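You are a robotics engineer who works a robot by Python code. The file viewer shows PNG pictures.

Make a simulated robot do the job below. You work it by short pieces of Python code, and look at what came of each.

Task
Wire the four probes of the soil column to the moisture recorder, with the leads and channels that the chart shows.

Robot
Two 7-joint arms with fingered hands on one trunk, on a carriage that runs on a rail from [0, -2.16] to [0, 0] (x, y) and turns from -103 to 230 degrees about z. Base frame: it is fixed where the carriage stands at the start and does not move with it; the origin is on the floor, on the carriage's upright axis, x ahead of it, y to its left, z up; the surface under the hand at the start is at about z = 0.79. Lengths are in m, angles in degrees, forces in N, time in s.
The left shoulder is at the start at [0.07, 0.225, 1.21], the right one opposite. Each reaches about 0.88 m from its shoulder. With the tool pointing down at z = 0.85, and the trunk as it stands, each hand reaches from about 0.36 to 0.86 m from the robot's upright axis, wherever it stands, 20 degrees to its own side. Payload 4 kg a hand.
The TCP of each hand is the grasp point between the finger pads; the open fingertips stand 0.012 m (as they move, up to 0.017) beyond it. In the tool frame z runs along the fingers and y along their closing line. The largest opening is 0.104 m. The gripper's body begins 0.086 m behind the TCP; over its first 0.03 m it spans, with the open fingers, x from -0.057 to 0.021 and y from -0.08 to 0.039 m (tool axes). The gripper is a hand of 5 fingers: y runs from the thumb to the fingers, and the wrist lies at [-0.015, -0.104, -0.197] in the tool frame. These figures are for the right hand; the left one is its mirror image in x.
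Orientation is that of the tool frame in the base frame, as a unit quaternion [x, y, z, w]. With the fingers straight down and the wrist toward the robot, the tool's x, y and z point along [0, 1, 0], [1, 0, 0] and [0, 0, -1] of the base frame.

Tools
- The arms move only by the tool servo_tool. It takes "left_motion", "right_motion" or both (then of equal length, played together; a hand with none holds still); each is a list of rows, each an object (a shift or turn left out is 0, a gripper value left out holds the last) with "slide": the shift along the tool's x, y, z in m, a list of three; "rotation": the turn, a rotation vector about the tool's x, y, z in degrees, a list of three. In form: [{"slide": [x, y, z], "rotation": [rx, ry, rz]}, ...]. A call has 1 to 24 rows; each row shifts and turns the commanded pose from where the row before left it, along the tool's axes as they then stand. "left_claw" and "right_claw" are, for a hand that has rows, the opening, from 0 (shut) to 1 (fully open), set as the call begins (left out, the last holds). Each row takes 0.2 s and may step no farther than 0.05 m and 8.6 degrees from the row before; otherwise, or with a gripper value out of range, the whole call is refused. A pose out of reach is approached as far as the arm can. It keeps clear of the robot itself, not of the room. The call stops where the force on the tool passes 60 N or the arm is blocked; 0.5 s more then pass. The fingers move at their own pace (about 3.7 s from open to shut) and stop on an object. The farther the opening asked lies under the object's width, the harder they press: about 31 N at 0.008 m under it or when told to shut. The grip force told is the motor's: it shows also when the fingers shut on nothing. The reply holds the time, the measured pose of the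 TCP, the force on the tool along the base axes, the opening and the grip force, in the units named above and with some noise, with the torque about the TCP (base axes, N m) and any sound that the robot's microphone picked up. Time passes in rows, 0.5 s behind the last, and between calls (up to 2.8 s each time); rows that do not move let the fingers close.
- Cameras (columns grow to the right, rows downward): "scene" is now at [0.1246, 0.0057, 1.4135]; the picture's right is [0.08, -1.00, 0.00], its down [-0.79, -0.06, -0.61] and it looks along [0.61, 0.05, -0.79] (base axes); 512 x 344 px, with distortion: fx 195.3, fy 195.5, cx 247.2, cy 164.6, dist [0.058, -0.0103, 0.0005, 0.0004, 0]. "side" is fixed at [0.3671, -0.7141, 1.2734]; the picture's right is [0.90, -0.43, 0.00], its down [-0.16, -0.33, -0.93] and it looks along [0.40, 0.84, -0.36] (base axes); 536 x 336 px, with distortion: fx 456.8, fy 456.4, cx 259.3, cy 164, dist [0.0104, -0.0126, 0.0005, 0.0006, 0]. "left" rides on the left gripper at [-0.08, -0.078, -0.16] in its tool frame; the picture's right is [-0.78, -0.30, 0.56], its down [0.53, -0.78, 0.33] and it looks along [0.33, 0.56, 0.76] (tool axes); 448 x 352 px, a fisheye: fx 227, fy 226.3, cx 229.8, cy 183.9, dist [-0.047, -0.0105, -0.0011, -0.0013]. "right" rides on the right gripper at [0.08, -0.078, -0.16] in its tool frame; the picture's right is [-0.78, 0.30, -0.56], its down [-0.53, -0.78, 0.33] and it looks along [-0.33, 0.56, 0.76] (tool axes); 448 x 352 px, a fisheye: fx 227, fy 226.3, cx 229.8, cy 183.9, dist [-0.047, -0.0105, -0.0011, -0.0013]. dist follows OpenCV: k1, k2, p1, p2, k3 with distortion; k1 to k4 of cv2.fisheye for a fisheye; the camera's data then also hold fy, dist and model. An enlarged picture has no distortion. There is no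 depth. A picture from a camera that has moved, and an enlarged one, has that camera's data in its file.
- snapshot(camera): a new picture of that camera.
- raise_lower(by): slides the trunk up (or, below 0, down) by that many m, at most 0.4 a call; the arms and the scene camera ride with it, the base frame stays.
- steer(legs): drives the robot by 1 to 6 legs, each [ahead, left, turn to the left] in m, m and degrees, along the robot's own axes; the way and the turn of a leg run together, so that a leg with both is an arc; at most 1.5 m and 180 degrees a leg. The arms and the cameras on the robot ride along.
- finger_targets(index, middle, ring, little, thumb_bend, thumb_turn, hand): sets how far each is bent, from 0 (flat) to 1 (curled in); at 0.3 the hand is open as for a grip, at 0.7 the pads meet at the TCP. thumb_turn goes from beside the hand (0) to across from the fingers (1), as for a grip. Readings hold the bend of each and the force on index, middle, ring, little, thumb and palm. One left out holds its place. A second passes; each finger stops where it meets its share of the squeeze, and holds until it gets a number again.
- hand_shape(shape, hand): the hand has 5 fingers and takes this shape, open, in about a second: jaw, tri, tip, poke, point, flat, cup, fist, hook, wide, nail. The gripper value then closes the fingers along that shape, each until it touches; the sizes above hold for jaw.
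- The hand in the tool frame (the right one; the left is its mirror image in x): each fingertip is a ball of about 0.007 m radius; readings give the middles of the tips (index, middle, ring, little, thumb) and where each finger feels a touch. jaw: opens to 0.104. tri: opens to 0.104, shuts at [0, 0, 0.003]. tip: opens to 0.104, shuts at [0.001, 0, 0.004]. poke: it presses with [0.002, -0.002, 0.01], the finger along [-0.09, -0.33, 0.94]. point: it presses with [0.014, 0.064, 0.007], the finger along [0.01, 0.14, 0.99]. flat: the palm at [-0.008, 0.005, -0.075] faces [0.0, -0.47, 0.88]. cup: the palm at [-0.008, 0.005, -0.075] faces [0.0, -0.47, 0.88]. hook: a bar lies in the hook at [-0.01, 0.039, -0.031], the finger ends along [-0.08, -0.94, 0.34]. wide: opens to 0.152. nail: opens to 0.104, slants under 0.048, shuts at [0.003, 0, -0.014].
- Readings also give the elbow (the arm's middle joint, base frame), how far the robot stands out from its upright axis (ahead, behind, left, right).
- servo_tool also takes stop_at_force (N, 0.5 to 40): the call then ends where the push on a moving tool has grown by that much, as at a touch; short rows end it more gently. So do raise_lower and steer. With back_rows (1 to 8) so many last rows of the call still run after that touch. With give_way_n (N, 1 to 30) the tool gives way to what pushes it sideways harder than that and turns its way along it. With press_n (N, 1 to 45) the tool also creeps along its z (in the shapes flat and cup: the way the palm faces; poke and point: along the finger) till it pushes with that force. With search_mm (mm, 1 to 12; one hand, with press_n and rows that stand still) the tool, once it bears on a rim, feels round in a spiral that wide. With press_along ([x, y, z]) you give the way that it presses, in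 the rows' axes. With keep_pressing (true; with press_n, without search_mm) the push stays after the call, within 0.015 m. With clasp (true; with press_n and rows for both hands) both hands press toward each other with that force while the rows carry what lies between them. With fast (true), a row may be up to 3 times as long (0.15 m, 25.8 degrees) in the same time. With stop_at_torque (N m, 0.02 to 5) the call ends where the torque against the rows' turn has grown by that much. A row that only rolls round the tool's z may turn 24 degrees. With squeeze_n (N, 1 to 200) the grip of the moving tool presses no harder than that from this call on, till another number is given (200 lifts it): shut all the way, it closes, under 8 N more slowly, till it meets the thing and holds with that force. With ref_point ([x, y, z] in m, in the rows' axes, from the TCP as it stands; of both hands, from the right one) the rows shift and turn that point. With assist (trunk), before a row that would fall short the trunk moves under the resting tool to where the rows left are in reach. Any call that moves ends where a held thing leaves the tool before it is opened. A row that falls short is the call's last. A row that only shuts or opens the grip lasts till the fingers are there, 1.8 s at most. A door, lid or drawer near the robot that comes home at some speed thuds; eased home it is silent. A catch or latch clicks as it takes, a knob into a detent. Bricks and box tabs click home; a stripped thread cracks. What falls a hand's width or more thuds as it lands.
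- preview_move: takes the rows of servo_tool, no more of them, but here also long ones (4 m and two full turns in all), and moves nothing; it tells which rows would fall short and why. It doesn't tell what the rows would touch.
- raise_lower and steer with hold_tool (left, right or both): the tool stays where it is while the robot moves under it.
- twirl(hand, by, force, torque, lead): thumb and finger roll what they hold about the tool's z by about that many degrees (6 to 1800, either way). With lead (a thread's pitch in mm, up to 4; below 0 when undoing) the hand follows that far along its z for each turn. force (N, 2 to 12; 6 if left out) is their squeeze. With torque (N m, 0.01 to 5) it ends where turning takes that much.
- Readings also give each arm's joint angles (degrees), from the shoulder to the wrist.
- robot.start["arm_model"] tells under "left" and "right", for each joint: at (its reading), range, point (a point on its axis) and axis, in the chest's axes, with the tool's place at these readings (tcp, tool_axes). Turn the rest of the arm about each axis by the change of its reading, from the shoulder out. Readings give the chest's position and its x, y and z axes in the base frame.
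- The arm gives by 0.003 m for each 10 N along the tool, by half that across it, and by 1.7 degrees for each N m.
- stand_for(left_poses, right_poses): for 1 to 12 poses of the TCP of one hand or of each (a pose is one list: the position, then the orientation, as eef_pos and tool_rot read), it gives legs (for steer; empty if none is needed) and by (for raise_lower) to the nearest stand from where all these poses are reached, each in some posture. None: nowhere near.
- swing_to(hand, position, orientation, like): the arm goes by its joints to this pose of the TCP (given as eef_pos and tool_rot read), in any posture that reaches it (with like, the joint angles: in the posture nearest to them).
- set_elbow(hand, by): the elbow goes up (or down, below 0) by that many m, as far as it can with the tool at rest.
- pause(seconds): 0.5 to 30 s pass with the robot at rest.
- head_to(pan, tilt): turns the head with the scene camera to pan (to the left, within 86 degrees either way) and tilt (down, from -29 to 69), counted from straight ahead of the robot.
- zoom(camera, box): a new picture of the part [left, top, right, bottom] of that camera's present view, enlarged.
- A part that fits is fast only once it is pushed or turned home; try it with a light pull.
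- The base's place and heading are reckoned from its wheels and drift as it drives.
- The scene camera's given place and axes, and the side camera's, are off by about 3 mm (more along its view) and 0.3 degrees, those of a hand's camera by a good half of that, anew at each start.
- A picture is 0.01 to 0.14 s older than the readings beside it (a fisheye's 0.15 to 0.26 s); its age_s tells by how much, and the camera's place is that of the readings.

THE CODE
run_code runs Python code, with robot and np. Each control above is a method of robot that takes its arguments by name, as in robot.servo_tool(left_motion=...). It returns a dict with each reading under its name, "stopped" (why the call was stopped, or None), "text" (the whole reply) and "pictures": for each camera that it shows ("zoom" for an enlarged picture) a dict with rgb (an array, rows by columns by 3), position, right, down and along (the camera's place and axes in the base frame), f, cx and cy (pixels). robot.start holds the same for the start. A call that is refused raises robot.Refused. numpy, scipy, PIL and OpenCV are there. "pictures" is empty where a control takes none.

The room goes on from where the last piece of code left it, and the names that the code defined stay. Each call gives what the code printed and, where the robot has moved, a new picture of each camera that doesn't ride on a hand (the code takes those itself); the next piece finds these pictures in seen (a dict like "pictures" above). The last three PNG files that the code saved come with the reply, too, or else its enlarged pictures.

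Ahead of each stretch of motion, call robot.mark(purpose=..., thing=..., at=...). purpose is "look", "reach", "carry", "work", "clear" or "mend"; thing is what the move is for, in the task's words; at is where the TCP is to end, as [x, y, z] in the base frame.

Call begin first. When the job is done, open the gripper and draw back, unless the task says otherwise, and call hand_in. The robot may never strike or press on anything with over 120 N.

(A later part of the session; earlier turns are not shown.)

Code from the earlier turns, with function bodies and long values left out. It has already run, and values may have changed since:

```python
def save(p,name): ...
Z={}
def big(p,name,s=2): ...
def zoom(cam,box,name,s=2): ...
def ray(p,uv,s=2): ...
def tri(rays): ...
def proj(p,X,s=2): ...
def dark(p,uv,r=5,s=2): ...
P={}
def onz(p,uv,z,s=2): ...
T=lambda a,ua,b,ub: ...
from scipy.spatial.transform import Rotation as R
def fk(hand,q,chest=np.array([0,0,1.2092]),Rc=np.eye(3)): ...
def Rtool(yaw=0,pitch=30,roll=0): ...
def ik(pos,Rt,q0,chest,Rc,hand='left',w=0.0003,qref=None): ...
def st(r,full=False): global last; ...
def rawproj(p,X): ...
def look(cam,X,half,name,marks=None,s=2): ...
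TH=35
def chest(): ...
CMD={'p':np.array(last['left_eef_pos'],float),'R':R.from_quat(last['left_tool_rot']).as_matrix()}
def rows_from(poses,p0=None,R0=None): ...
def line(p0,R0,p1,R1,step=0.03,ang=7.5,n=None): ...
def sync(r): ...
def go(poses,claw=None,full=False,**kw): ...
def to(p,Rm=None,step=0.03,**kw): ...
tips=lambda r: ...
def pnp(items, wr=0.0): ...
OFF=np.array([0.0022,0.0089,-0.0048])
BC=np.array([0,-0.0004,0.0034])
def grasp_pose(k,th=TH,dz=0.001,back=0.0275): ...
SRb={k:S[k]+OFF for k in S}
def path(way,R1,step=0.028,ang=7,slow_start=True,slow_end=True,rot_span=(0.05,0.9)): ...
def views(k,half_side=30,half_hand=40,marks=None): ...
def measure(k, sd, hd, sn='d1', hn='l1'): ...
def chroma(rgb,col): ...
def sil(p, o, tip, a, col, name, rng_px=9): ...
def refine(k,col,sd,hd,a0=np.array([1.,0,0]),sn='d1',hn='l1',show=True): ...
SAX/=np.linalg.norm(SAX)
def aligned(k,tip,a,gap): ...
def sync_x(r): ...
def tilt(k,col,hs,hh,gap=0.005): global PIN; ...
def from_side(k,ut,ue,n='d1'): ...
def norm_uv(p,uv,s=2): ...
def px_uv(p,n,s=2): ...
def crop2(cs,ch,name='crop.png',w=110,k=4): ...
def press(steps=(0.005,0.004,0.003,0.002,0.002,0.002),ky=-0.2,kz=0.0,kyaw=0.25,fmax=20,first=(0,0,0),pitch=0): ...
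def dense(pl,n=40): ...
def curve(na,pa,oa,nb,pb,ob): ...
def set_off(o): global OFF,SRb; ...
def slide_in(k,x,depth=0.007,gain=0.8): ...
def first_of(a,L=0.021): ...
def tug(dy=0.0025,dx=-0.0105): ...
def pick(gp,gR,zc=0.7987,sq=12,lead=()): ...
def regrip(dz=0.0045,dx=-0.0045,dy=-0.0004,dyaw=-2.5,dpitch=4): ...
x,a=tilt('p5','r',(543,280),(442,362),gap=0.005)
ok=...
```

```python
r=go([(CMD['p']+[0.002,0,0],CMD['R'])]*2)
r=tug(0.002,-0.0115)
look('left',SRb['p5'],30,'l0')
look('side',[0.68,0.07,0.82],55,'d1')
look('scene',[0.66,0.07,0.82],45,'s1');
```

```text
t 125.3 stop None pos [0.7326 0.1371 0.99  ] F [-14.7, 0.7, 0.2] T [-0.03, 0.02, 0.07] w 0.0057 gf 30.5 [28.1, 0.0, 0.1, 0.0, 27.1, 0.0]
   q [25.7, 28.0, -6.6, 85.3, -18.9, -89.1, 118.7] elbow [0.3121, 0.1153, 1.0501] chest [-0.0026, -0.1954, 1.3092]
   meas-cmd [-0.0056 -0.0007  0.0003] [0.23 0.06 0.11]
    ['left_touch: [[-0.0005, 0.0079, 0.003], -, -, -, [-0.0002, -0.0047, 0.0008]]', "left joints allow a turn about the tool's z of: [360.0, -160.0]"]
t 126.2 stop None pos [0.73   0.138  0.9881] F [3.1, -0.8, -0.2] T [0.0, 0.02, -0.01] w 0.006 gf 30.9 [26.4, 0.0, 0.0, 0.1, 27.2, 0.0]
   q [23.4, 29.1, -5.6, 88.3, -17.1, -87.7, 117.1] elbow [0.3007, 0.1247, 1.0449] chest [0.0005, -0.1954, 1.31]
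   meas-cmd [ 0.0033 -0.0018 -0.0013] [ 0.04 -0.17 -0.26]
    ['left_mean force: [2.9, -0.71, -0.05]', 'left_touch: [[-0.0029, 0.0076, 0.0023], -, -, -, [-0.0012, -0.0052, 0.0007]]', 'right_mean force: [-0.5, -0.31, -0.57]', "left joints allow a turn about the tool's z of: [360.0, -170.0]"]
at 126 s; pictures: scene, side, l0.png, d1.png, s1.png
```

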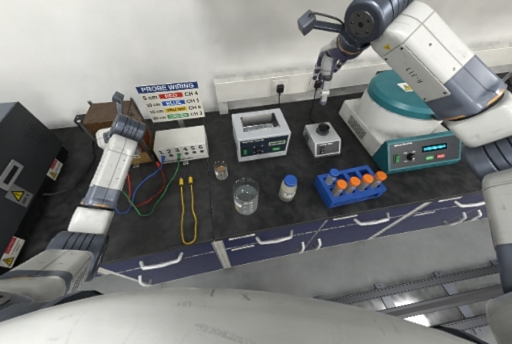

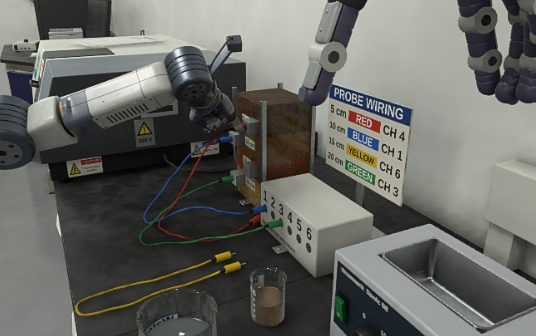

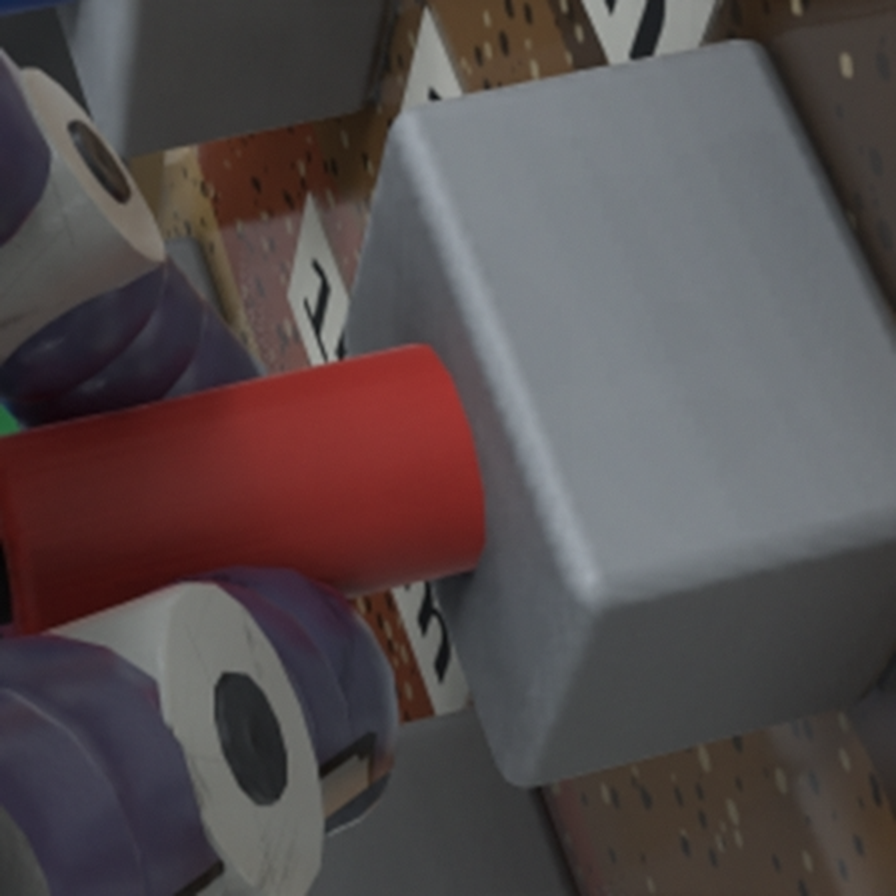

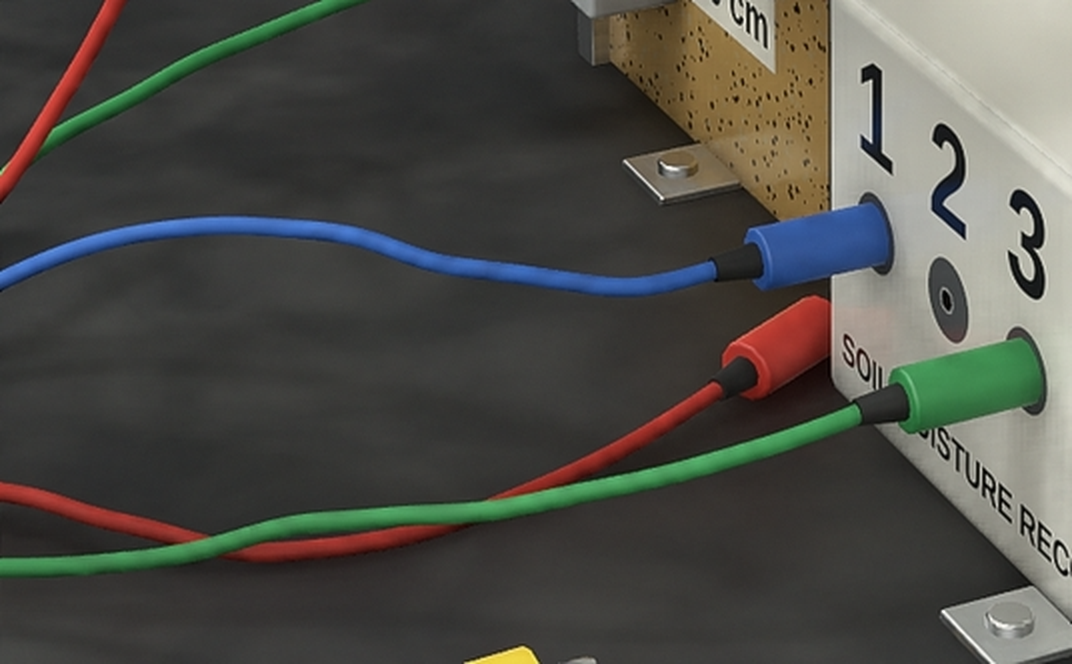

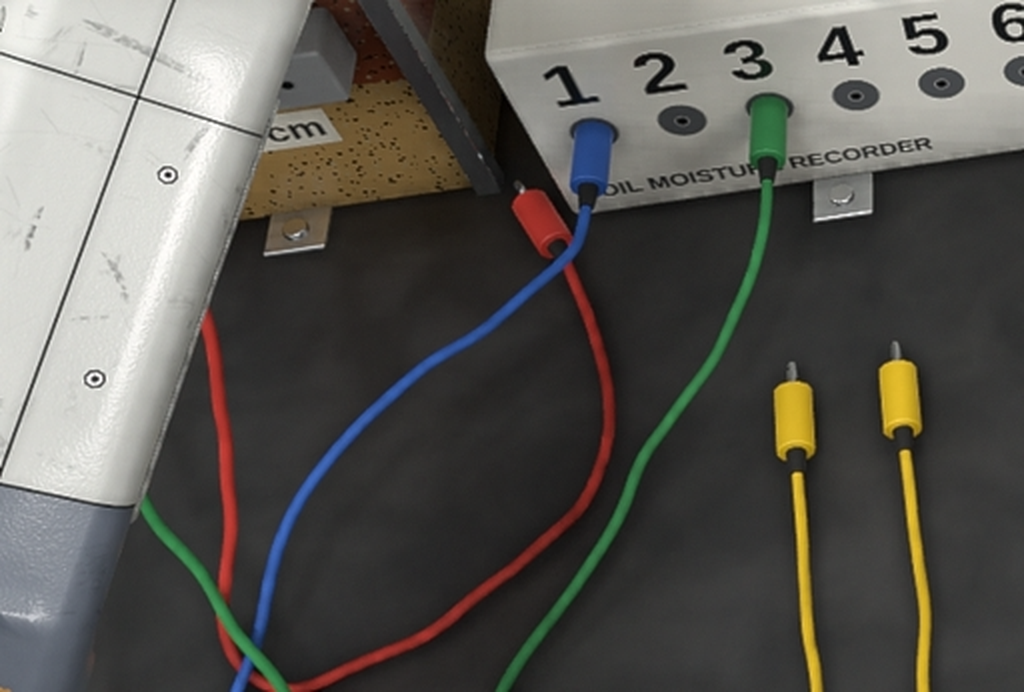

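```python
o1=onz(Z['s1'],(797,472),0.803)-P['y1'][1]; print(o1)
print('red'); RC=curve('s1',[(568,265),(590,315),(605,370),(609,420),(600,470),(575,515),(520,562),(460,607),(410,643),(350,670),(300,688)],o1,'d1',[(717,386),(660,426),(600,460),(500,497),(450,524),(380,542),(320,550),(270,553),(200,540),(150,525),(80,510),(0,492)],0)
print('blue'); curve('s1',[(586,210),(575,248),(530,290),(480,333),(420,372),(360,425),(310,487)],o1,'d1',[(716,269),(670,283),(610,287),(540,277),(440,264),(350,234),(240,225),(150,231),(70,252),(0,281)],0)
print('green'); curve('s1',[(767,181),(757,260),(720,350),(680,410),(640,465),(610,535),(560,605)],o1,'d1',[(858,413),(780,442),(680,474),(580,495),(480,512),(400,517),(300,525),(220,547),(100,565),(0,568)],0)
P['r2']=(onz(Z['s1'],(517,180),0.803)-o1,onz(Z['d1'],(717,386),0.8033)); v=P['r2'][0]-P['r2'][1]; print(P['r2'],np.linalg.norm(v),np.degrees(np.arctan2(v[1],v[0])))
```

```text
[-0.0014 -0.004  -0.    ]
red
[0.714 0.061 0.803] 0.0001
[0.689 0.052 0.8  ] 0.0
[0.661 0.044 0.801] 0.0001
[0.639 0.043 0.798] 0.0001
[0.617 0.044 0.798] 0.0
[0.596 0.05  0.803] 0.0
[0.579 0.068 0.804] 0.0
[0.566 0.089 0.801] 0.0
[0.567 0.112 0.787] 0.003
[0.573 0.141 0.769] 0.0047
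[0.578 0.166 0.754] 0.0053
blue
[0.704 0.04  0.845] 0.0
[0.687 0.043 0.845] 0.0
[0.671 0.058 0.844] 0.0
[0.654 0.074 0.844] 0.0
[0.64  0.094 0.844] 0.0001
[0.624 0.114 0.84 ] 0.0
[0.606 0.132 0.833] 0.0001
green
[ 0.706 -0.028  0.845] 0.0001
[ 0.673 -0.023  0.838] 0.0001
[ 0.64  -0.008  0.83 ] 0.0001
[0.619 0.007 0.825] 0.0001
[0.603 0.023 0.818] 0.0001
[0.579 0.034 0.812] 0.0001
[0.557 0.052 0.806] 0.0001
(array([0.7624, 0.0847, 0.803 ]), array([0.7176, 0.0634, 0.8033])) 0.04962263485873876 25.444662776373413
at 126 s; pictures: none, as the robot has not moved
```

```python
c=CMD['p'].copy(); Rn=CMD['R']
robot.mark(purpose='clear',thing='red lead plug in the 5 cm probe',at=[float(v) for v in c+[-0.02,0,0.03]])
r=go([(c+[0.002,0,0],Rn)]*3,claw=0.21)
CMD['p']=CMD['p']+[0.001,-0.001,-0.001]; c=CMD['p'].copy()
set_off([0.001,0.005,-0.004])
gR=Rtool(8,TH,-0.7); gp=np.array([0.668,0.046,0.8063])+OFF-[0.002,0,0]
robot.mark(purpose='reach',thing='red lead, by its cord',at=[float(v) for v in gp])
ps=path([c+[-0.018,-0.002,0.028],[0.68,0.085,1.012],[0.635,0.052,0.94],[0.622,0.048,0.87],[0.636,0.048,0.832],[0.655,0.0495,0.815]],gR,rot_span=(0.15,0.8),step=0.033)
r=go(ps+ps[-1:],full=True)
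m=[np.array([v[0],v[1],0.7985]) for v in RC[1:5]]
look('left',gp+[0.03,0,0],70,'l1',[v+OFF for v in m]); look('side',gp+[0,0.01,0.02],55,'d1',m);
```

```text
t 127.3 stop None pos [0.7294 0.1398 0.9902] F [0.5, -0.3, 0.8] T [0.0, 0.0, 0.0] w 0.0227 gf 0.0 [0.0, 0.0, 0.1, 0.0, 0.2, 0.0]
   q [23.5, 29.2, -5.5, 88.1, -17.1, -87.6, 117.1] elbow [0.3037, 0.1237, 1.045] chest [0.0007, -0.1964, 1.3098]
   meas-cmd [ 0.0007 -0.      0.0008] [ 0.07 -0.17 -0.01]
    ['left_mean force: [0.24, -0.27, -0.37]', 'right_mean force: [-0.13, -0.2, 0.07]', "left joints allow a turn about the tool's z of: [360.0, -170.0]"]
t 130.4 stop None pos [0.6555 0.0508 0.8153] F [0.5, -0.2, -0.4] T [-0.03, 0.04, 0.01] w 0.0213 gf 0.1 [0.0, 0.1, 0.0, 0.0, 0.1, 0.1]
   q [15.4, 16.6, -15.2, 76.7, -29.4, -85.5, 138.9] elbow [0.252, 0.0609, 0.9965] chest [-0.0007, -0.1954, 1.3086]
   tips [[-0.0005, 0.0181, 0.0039], [0.0088, -0.0041, -0.0473], [0.025, -0.0062, -0.055], [0.0355, -0.0082, -0.0617], [-0.0004, -0.0202, 0.0033]] [0.61, 0.93, 0.95, 0.96, 0.62, 1.0]
   meas-cmd [0.0005 0.0013 0.0003] [ 0.13 -0.32 -0.01]
    ["left joints allow a turn about the tool's z of: [360.0, -200.0]"]
at 130 s; pictures: scene, side, l1.png, d1.png
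```

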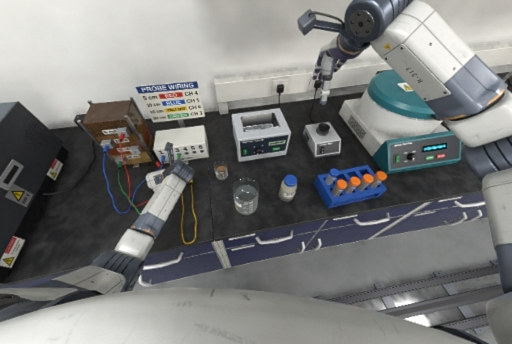

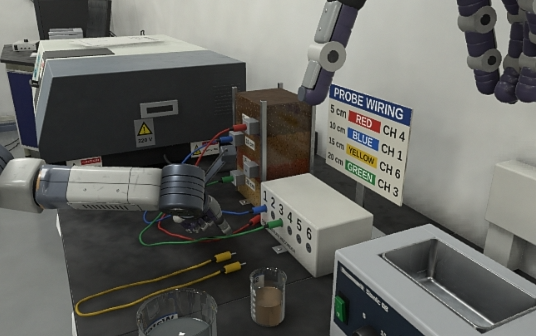

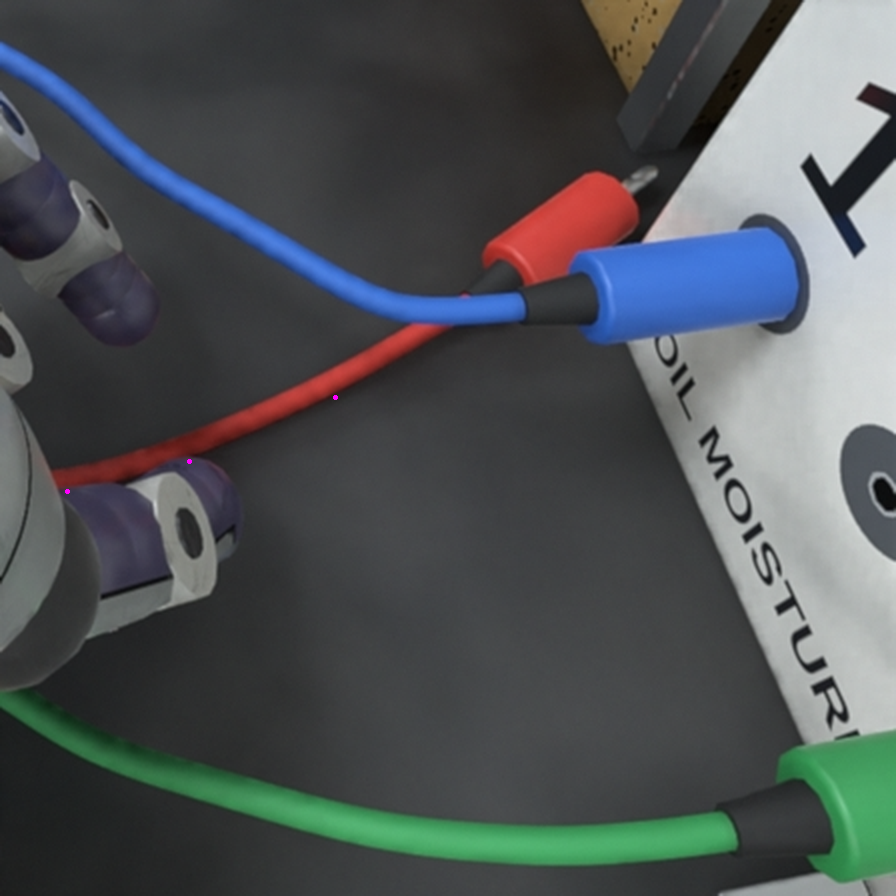

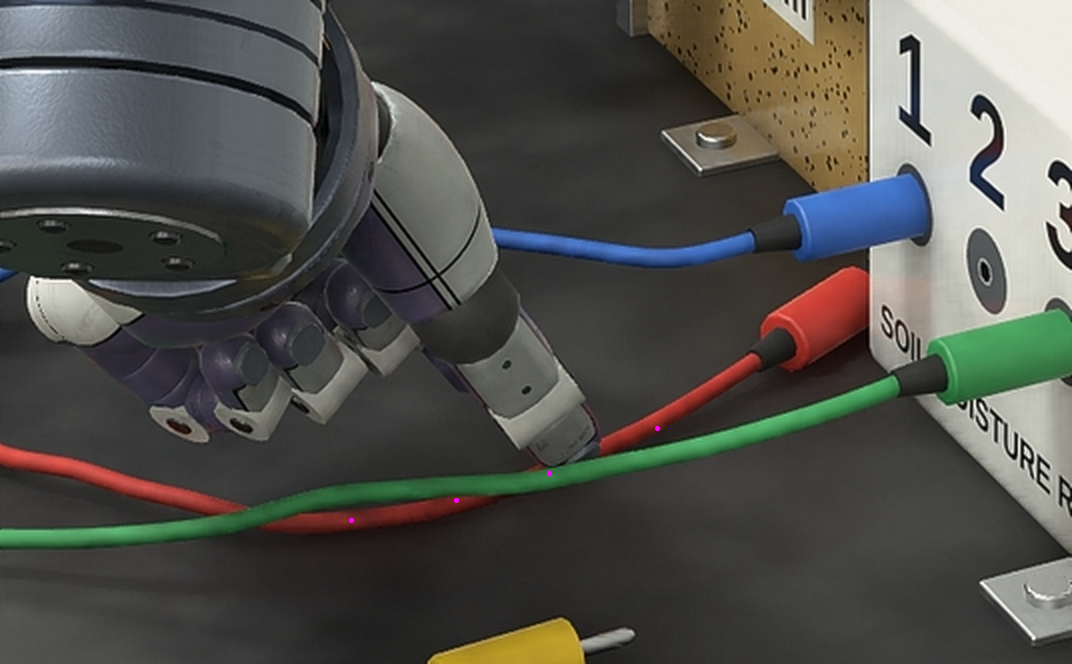

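```python
cc=np.array([onz(Z['l1'],u,0.7965) for u in [(150,456),(200,438),(260,415),(330,382)]]); print(cc, Z['l1']['position']-(CMD['p']+CMD['R']@[-0.08,-0.078,-0.16]))
xg=0.678; yg=np.interp(xg,cc[:,0],cc[:,1]); gR=Rtool(12,TH,-0.7)
gp=np.array([xg,yg-0.0005,0.80])-gR@BC; print(gp)
g=np.array([gp[0],gp[1],0.799])
r=go([(g+[-0.008,-0.002,0.009],gR),(g+[0,0,0.004],gR),(g,gR),(g,gR)])
r=go([(g,gR)]*4,claw=0,squeeze_n=6,full=True)
look('left',gp+[0.01,0,0],50,'l1'); look('side',gp+[0,0.0,0.01],45,'d1');
```

```text
[[0.6552 0.0506 0.7965]
 [0.6643 0.0525 0.7965]
 [0.6755 0.055  0.7965]
 [0.6893 0.0591 0.7965]] [-0.0013  0.0024  0.0016]
[0.676  0.0552 0.8028]
t 131.4 stop None pos [0.6741 0.0565 0.8021] F [-0.5, 0.3, 3.3] T [0.01, 0.01, 0.0] w 0.0214 gf 0.1 [1.1, 0.0, 0.0, 0.1, 2.9, 0.0]
   q [20.7, 14.5, -14.6, 66.4, -30.6, -83.6, 142.2] elbow [0.2786, 0.0444, 1.0064] chest [-0.0015, -0.196, 1.3093]
   meas-cmd [-0.0019  0.0013  0.0031] [ 0.22 -0.13 -0.12]
    ['left_touch: [[0.0053, 0.0195, 0.0116], -, -, -, [0.0049, -0.0201, 0.0129]]', "left joints allow a turn about the tool's z of: [360.0, -190.0]"]
t 133.5 stop None pos [0.6744 0.0561 0.8027] F [-1.2, -0.3, 3.8] T [-0.01, -0.01, 0.01] w 0.0 gf 5.6 [0.1, 0.0, 0.1, 0.0, 0.0, 0.1]
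   q [20.7, 14.5, -14.5, 66.5, -30.6, -83.4, 142.3] elbow [0.2786, 0.0444, 1.0064] chest [-0.0014, -0.1962, 1.3092]
   tips [[-0.0022, 0.0034, 0.0037], [0.0094, -0.0042, -0.0519], [0.0256, -0.0065, -0.0603], [0.0359, -0.0076, -0.0667], [-0.0008, -0.0072, 0.005]] [0.68, 0.96, 0.98, 0.99, 0.7, 1.0]
   meas-cmd [-0.0016  0.0009  0.0037] [ 0.03 -0.41 -0.18]
    ['left_mean force: [-0.49, -0.75, 3.8]', 'right_mean force: [0.0, -0.12, -0.03]', "left joints allow a turn about the tool's z of: [360.0, -190.0]"]
at 136 s; pictures: scene, side, l1.png, d1.png
```

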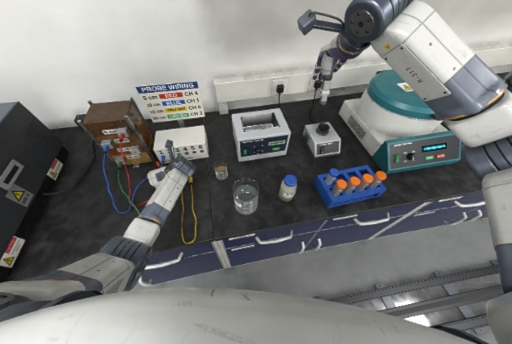

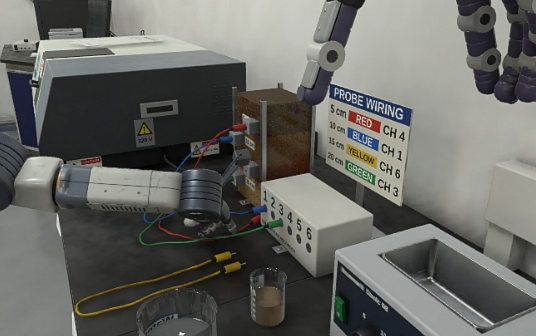

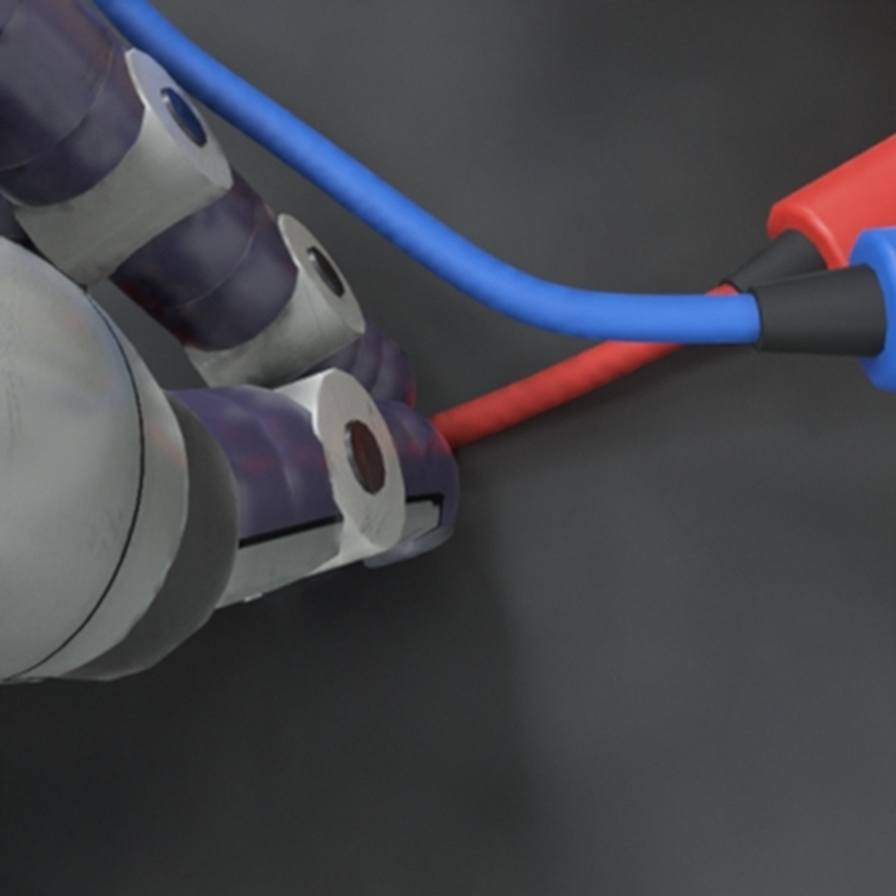

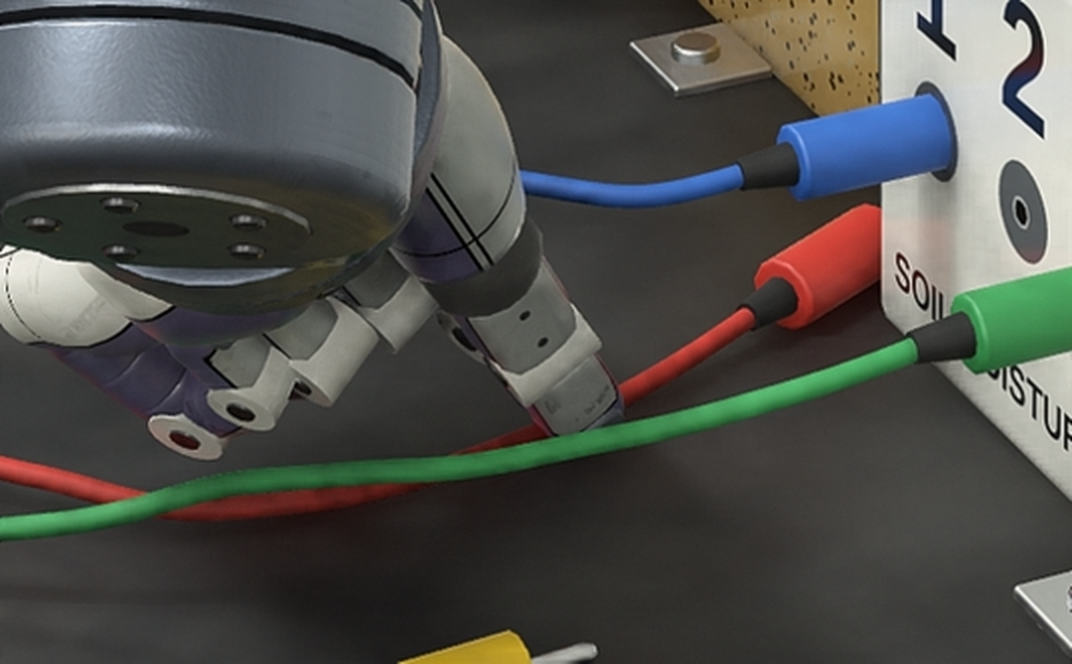

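```python
robot.mark(purpose='work',thing='red lead, drawn out by its cord',at=[0.585,0.058,0.802])
g1=g+[0,0,0.0022]
r=go([(g1+[-0.004,-0.001,0],gR),(g1+[-0.014,-0.002,0],gR),(g1+[-0.028,-0.002,0],Rtool(9,TH,-0.7))]+[(g1+[-0.028,-0.002,0],Rtool(9,TH,-0.7))])
look('side',gp+[0,0.0,0.01],45,'d1');
```

```text
t 138.3 stop None pos [0.6481 0.0542 0.8024] F [0.4, 0.0, 3.4] T [-0.02, -0.03, -0.01] w 0.0 gf 6.1 [0.1, 0.0, 0.0, 0.0, 0.0, 0.0]
   q [14.8, 16.5, -15.8, 75.1, -29.4, -84.8, 141.2] elbow [0.2467, 0.0633, 0.9978] chest [-0.0009, -0.1961, 1.3092]
   meas-cmd [0.0001 0.001  0.0012] [ 0.07 -0.32 -0.06]
    ["left joints allow a turn about the tool's z of: [150.0, -200.0]"]
at 140 s; pictures: scene, side, d1.png
```

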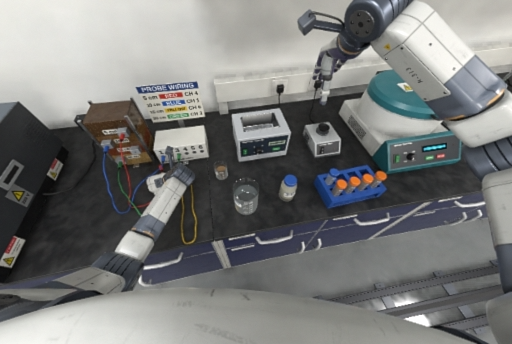

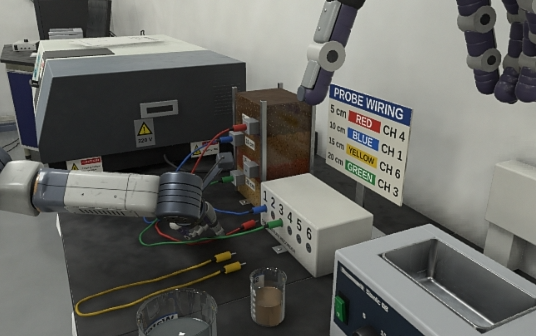

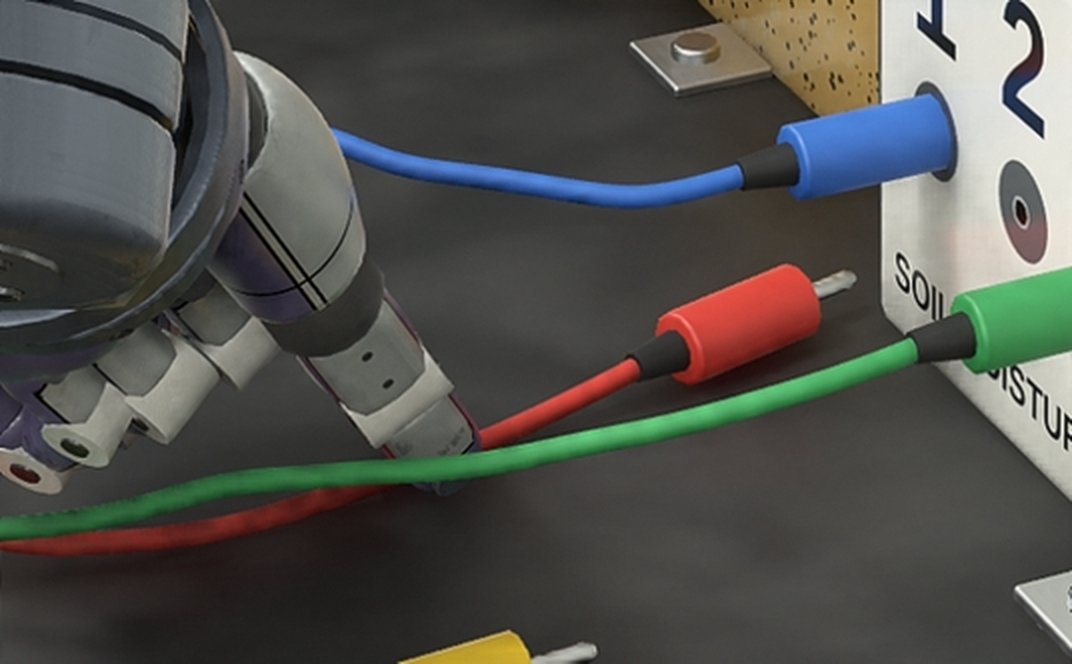

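```python
e=np.array([0.586,0.056,0.8012]); Re=Rtool(-2,TH,-0.7)
r=go(line(CMD['p'],CMD['R'],e,Re,step=0.016)+[(e,Re)])
look('side',[0.63,0.06,0.81],55,'d2')
r=go([(e+[0,0,0.001],Re),(e+[0,0,0.003],Re),(e+[0.002,0,0.006],Re),(e+[0.008,0,0.013],Re),(e+[0.016,0,0.017],Re),(e+[0.016,0,0.017],Re)],claw=0.21,full=True)
look('side',[0.63,0.06,0.81],55,'d1'); look('left',[0.65,0.06,0.80],70,'l1');
```

```text
t 143.0 stop None pos [0.5858 0.0556 0.8035] F [-0.1, -0.4, 1.4] T [-0.03, -0.01, -0.02] w 0.0 gf 6.1 [0.0, 0.1, 0.0, 0.1, 0.0, 0.0]
   q [0.4, 21.9, -15.7, 92.4, -27.5, -81.3, 136.5] elbow [0.1786, 0.114, 0.9927] chest [-0.0017, -0.1945, 1.3093]
   meas-cmd [-0.0002 -0.0004  0.0023] [ 0.12 -0.29  0.02]
    ["left joints allow a turn about the tool's z of: [180.0, -210.0]"]
t 146.2 stop None pos [0.6011 0.0571 0.8205] F [-0.6, 0.0, 0.7] T [0.03, -0.04, -0.05] w 0.0197 gf 0.1 [0.1, 0.0, 0.1, 0.1, 0.1, 0.0]
   q [2.7, 22.9, -15.7, 93.1, -25.7, -83.1, 134.6] elbow [0.1932, 0.1182, 0.9988] chest [-0.0005, -0.1958, 1.3092]
   tips [[-0.0009, 0.0182, 0.0041], [0.0092, -0.004, -0.0462], [0.0253, -0.0076, -0.0555], [0.0355, -0.0077, -0.0618], [0.0008, -0.019, 0.0035]] [0.61, 0.93, 0.95, 0.96, 0.63, 1.0]
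   meas-cmd [-0.0009  0.0011  0.0023] [ 0.19 -0.07 -0.2 ]
    ["left joints allow a turn about the tool's z of: [170.0, -210.0]"]
at 146 s; pictures: scene, side, d2.png, d1.png, l1.png
```

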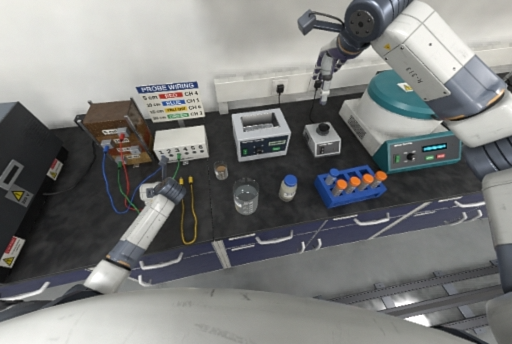

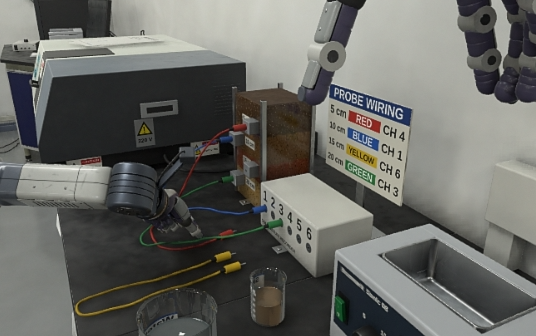

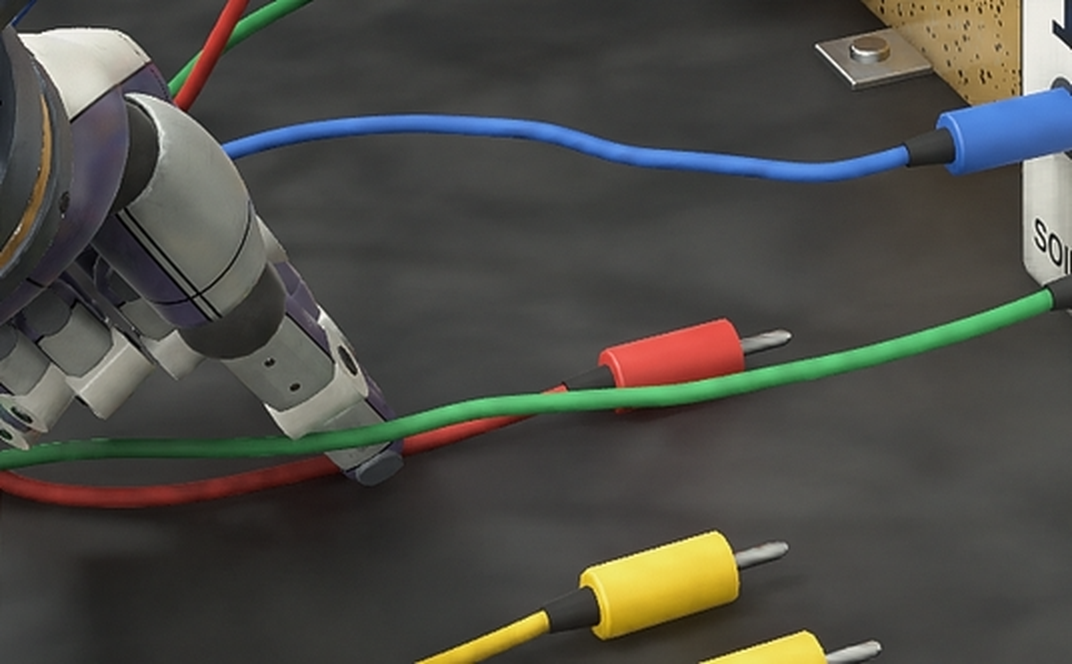

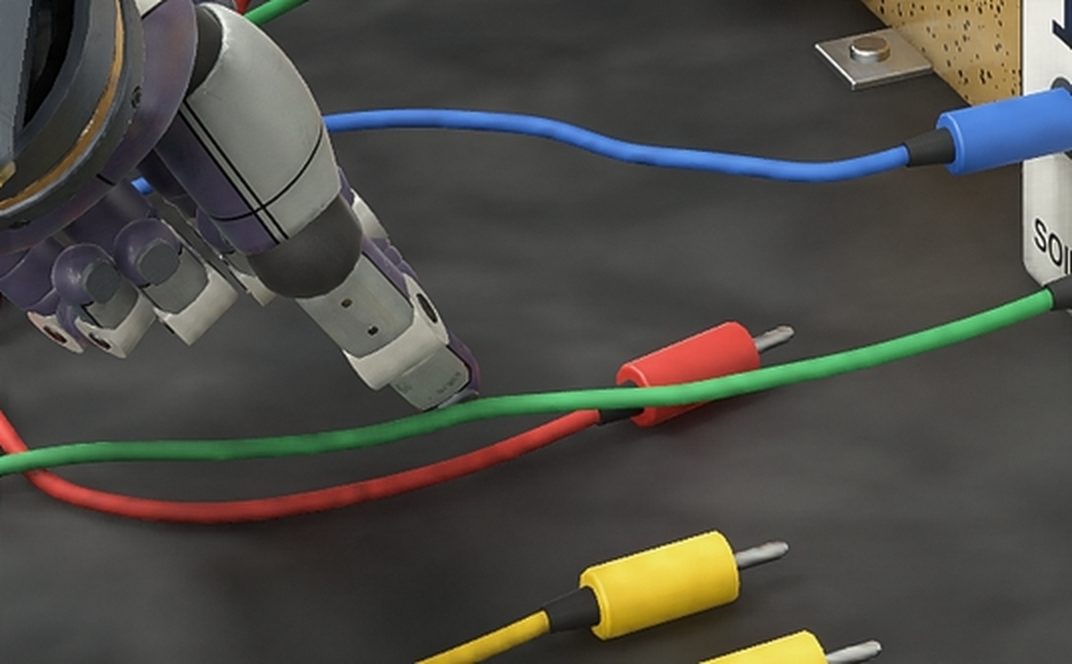

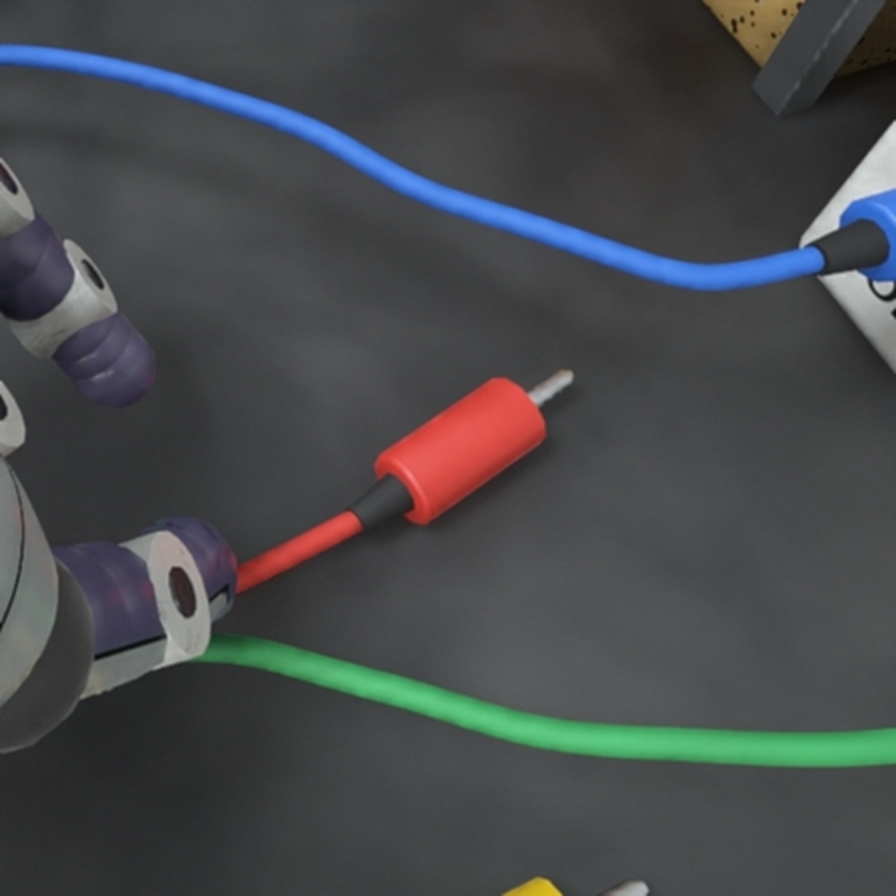

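```python
from_side('r2',(793,330),(598,417))
th,eh=onz(Z['l1'],(573,374),0.7995),onz(Z['l1'],(355,521),0.7995); dcam=Z['l1']['position']-(CMD['p']+CMD['R']@[-0.08,-0.078,-0.16])
v=th-eh; yw=np.degrees(np.arctan2(v[1],v[0])); print(th,eh,yw,np.linalg.norm(v),dcam, th-P['r2'][0])
gR=Rtool(yw-2,TH,-0.7); gp=th-v/np.linalg.norm(v)*0.0295-gR@BC-[0,0.0005,0]; print(gp)
robot.mark(purpose='reach',thing='other plug of the red lead',at=[float(v) for v in gp])
def pick(gp,gR,zc=0.799,sq=12,pre=()):
    g=np.array([gp[0],gp[1],zc])
    r=go(list(pre)+[(g+[0,0,0.014],gR),(g+[0,0,0.006],gR),(g+[0,0,0.002],gR),(g,gR),(g,gR)])
    if r['left_eef_pos'][2]>0.8045 or max(r['left_finger forces'][1:4])>2: print('too high, not closing'); return r
    return go([(g,gR)]*3,claw=0,squeeze_n=sq,full=True)
r=pick(gp,gR,pre=line(CMD['p'],CMD['R'],[gp[0]-0.004,gp[1]-0.001,0.82],gR,step=0.016))
look('side',gp-OFF,45,'d1'); look('left',gp,55,'l1');
```

```text
r2 (array([0.6845, 0.0506, 0.8033]), array([0.634 , 0.035 , 0.8033])) 0.0528 17.2
[0.6845 0.0568 0.7995] [0.6346 0.0443 0.7995] 14.005562517820671 0.051364821085157004 [-0.0014  0.0015  0.0023] [ 0.      0.0062 -0.0038]
[0.6538 0.0492 0.8023]
t 148.1 stop None pos [0.6531 0.0507 0.8023] F [-1.2, -1.0, 5.5] T [-0.02, 0.01, 0.01] w 0.0203 gf 0.0 [2.9, 0.0, 0.0, 0.0, 2.6, 0.1]
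   q [17.0, 14.3, -14.5, 71.8, -31.4, -85.5, 142.3] elbow [0.2588, 0.0453, 0.9992] chest [-0.0022, -0.1958, 1.3098]
   meas-cmd [-0.0007  0.0015  0.0033] [ 0.21 -0.5  -0.37]
    ['left_touch: [[0.005, 0.0194, 0.0118], -, -, -, [0.0054, -0.0194, 0.0119]]', "left joints allow a turn about the tool's z of: [360.0, -190.0]"]
t 149.8 stop None pos [0.6544 0.0475 0.8032] F [-1.0, -0.6, 6.1] T [-0.01, -0.03, 0.02] w 0.0015 gf 13.0 [14.0, 0.0, 0.0, 0.0, 14.7, 0.0]
   q [17.0, 14.2, -14.6, 71.8, -31.4, -85.6, 142.3] elbow [0.2596, 0.0469, 0.9967] chest [-0.002, -0.1959, 1.3097]
   tips [[-0.0015, 0.0103, 0.0038], [0.0084, -0.0036, -0.055], [0.0248, -0.0066, -0.0626], [0.0357, -0.0083, -0.068], [-0.001, -0.0118, 0.0035]] [0.65, 0.98, 1.0, 1.0, 0.69, 1.0]
   meas-cmd [ 0.0006 -0.0017  0.0042] [-0.16 -0.43 -0.36]
    ['left_mean force: [-0.98, -0.12, 5.38]', 'left_touch: [[0.0002, 0.0055, 0.0056], -, -, -, [0.0001, -0.0072, 0.0048]]', 'right_mean force: [-0.2, -0.05, -0.11]', "left joints allow a turn about the tool's z of: [360.0, -190.0]"]
at 150 s; pictures: scene, side, d1.png, l1.png
```

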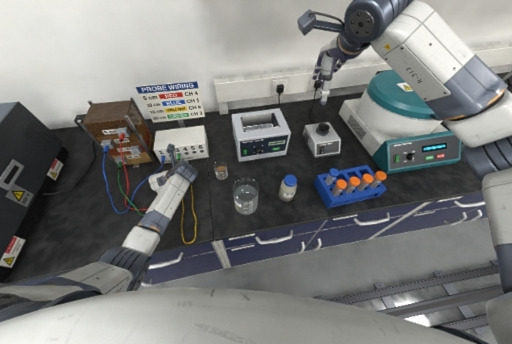

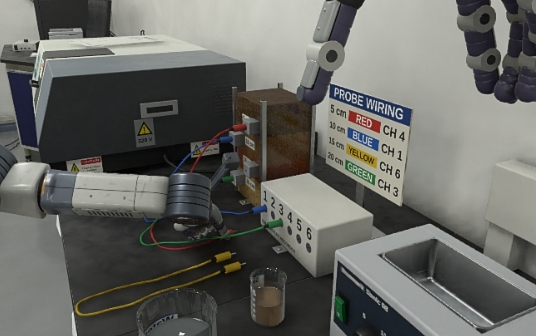

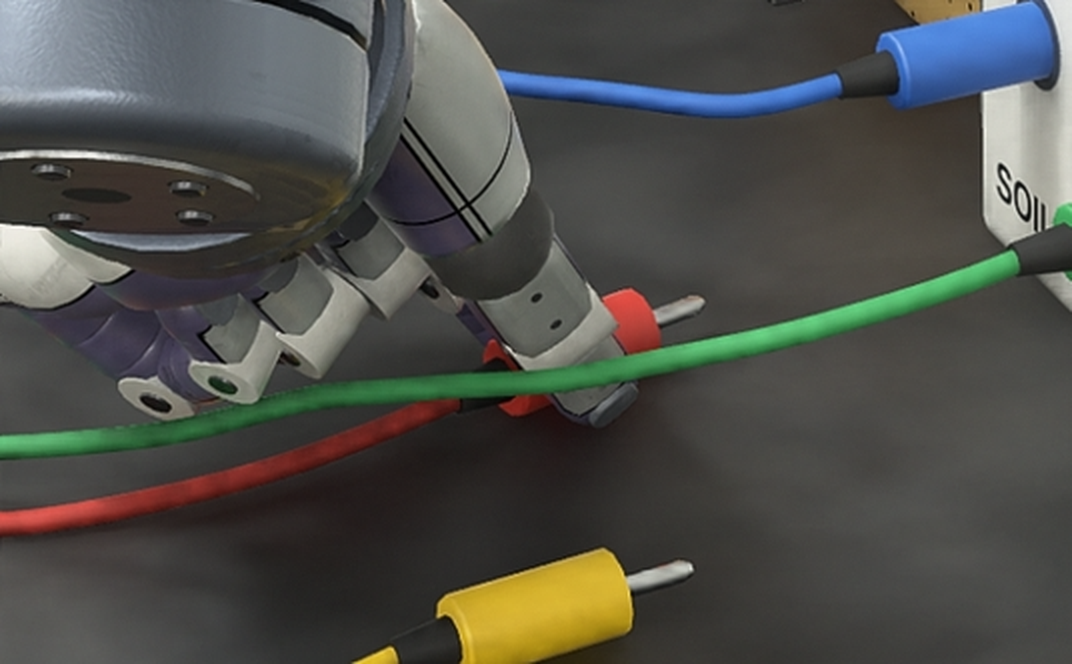

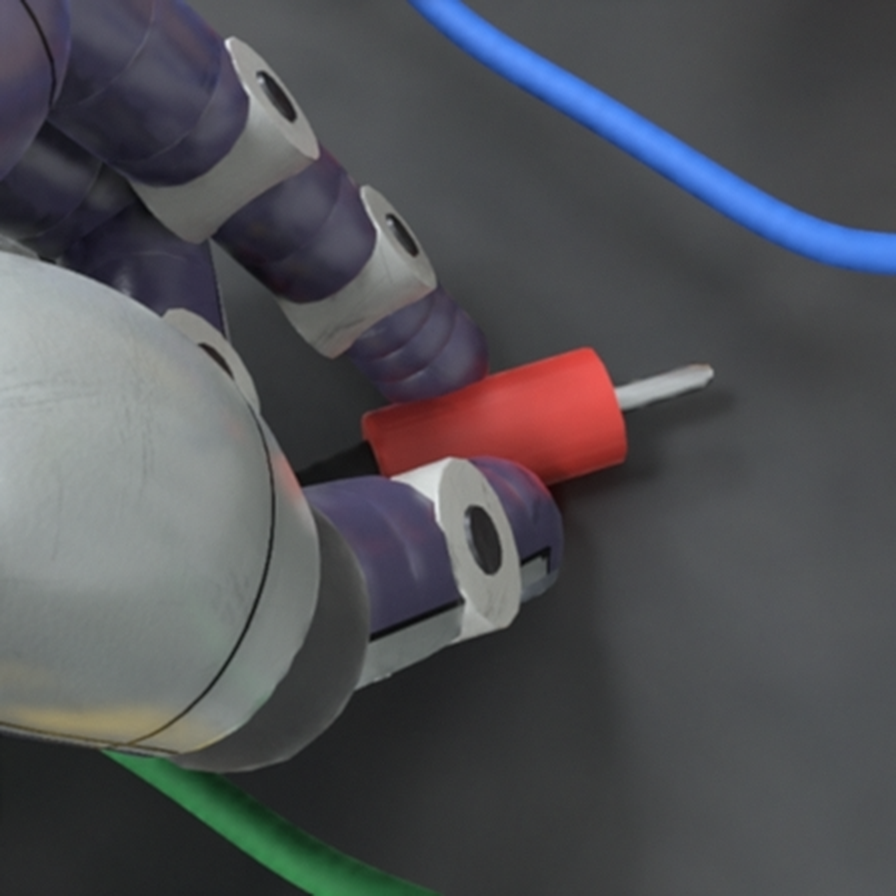

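```python
set_off([0.002,0.0065,-0.0055])
TIP0=np.array([-0.0255,-0.0005,0.0225])
Ri=Rtool(1,TH-1,6); pre=SRb['c4']-[0.007,0,0]-Ri@TIP0
robot.mark(purpose='carry',thing='red lead plug to channel 4',at=[float(x) for x in pre])
p0=CMD['p'].copy(); R0=CMD['R'].copy(); Rm=Rtool(-6,TH,0)
ps=[(p0+[-0.001,0,0.007],R0)]+line(p0+[-0.001,0,0.007],R0,[0.632,0.043,0.822],Rm,n=3)+[(np.array([0.630,0.043,0.845]),Rm)]
CMD['p'],CMD['R']=ps[-1]
ps+=path([[0.634,0.043,0.875],[0.65,0.035,0.912],[0.682,-0.025,0.905],pre+[-0.005,-0.002,0.018],pre],Ri,slow_start=False,rot_span=(0.1,0.85),step=0.025)
CMD['p'],CMD['R']=p0,R0
print(robot.preview_move(left_motion=rows_from(ps+[(pre+[0.03,0,-0.004],Rtool(6,TH-3,6))]))['text'][:200])
r=go(ps+ps[-1:]*2,full=True)
look('scene',[0.62,0.08,0.85],60,'s2')
views('c4')
```

```text
every row is in reach
left fingertips at the last pose, as now bent (base frame): [[0.737, -0.044, 0.838], [0.7, -0.067, 0.883], [0.681, -0.072, 0.88], [0.67, -0.074, 0.878], [0.739, -0.066, 0.837]]
t 153.4 stop None pos [ 0.7029 -0.0547  0.8465] F [0.4, 0.1, 0.7] T [-0.01, 0.01, 0.05] w 0.0 gf 5.2 [6.8, 0.1, 0.1, 0.1, 7.3, 0.0]
   q [29.2, 8.0, -24.9, 62.6, -35.3, -88.4, 136.3] elbow [0.3113, -0.0061, 1.0247] chest [0.0004, -0.195, 1.3094]
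   tips [[-0.0011, 0.0107, 0.0049], [0.0082, -0.0027, -0.0584], [0.0254, -0.0033, -0.0653], [0.0366, -0.0056, -0.0701], [-0.001, -0.0118, 0.0035]] [0.65, 1.0, 1.0, 1.0, 0.7, 1.0]
   meas-cmd [-0.0021  0.0009  0.0024] [ 0.12 -0.3  -0.22]
    ['left_mean force: [0.09, 0.47, -0.29]', 'left_touch: [[0.001, 0.0066, 0.0053], -, -, -, [0.0009, -0.0066, 0.0054]]', 'right_mean force: [-0.09, 0.24, -0.38]', "left joints allow a turn about the tool's z of: [360.0, -120.0]"]
at 153 s; pictures: scene, side, s2.png, d1.png, l1.png
```

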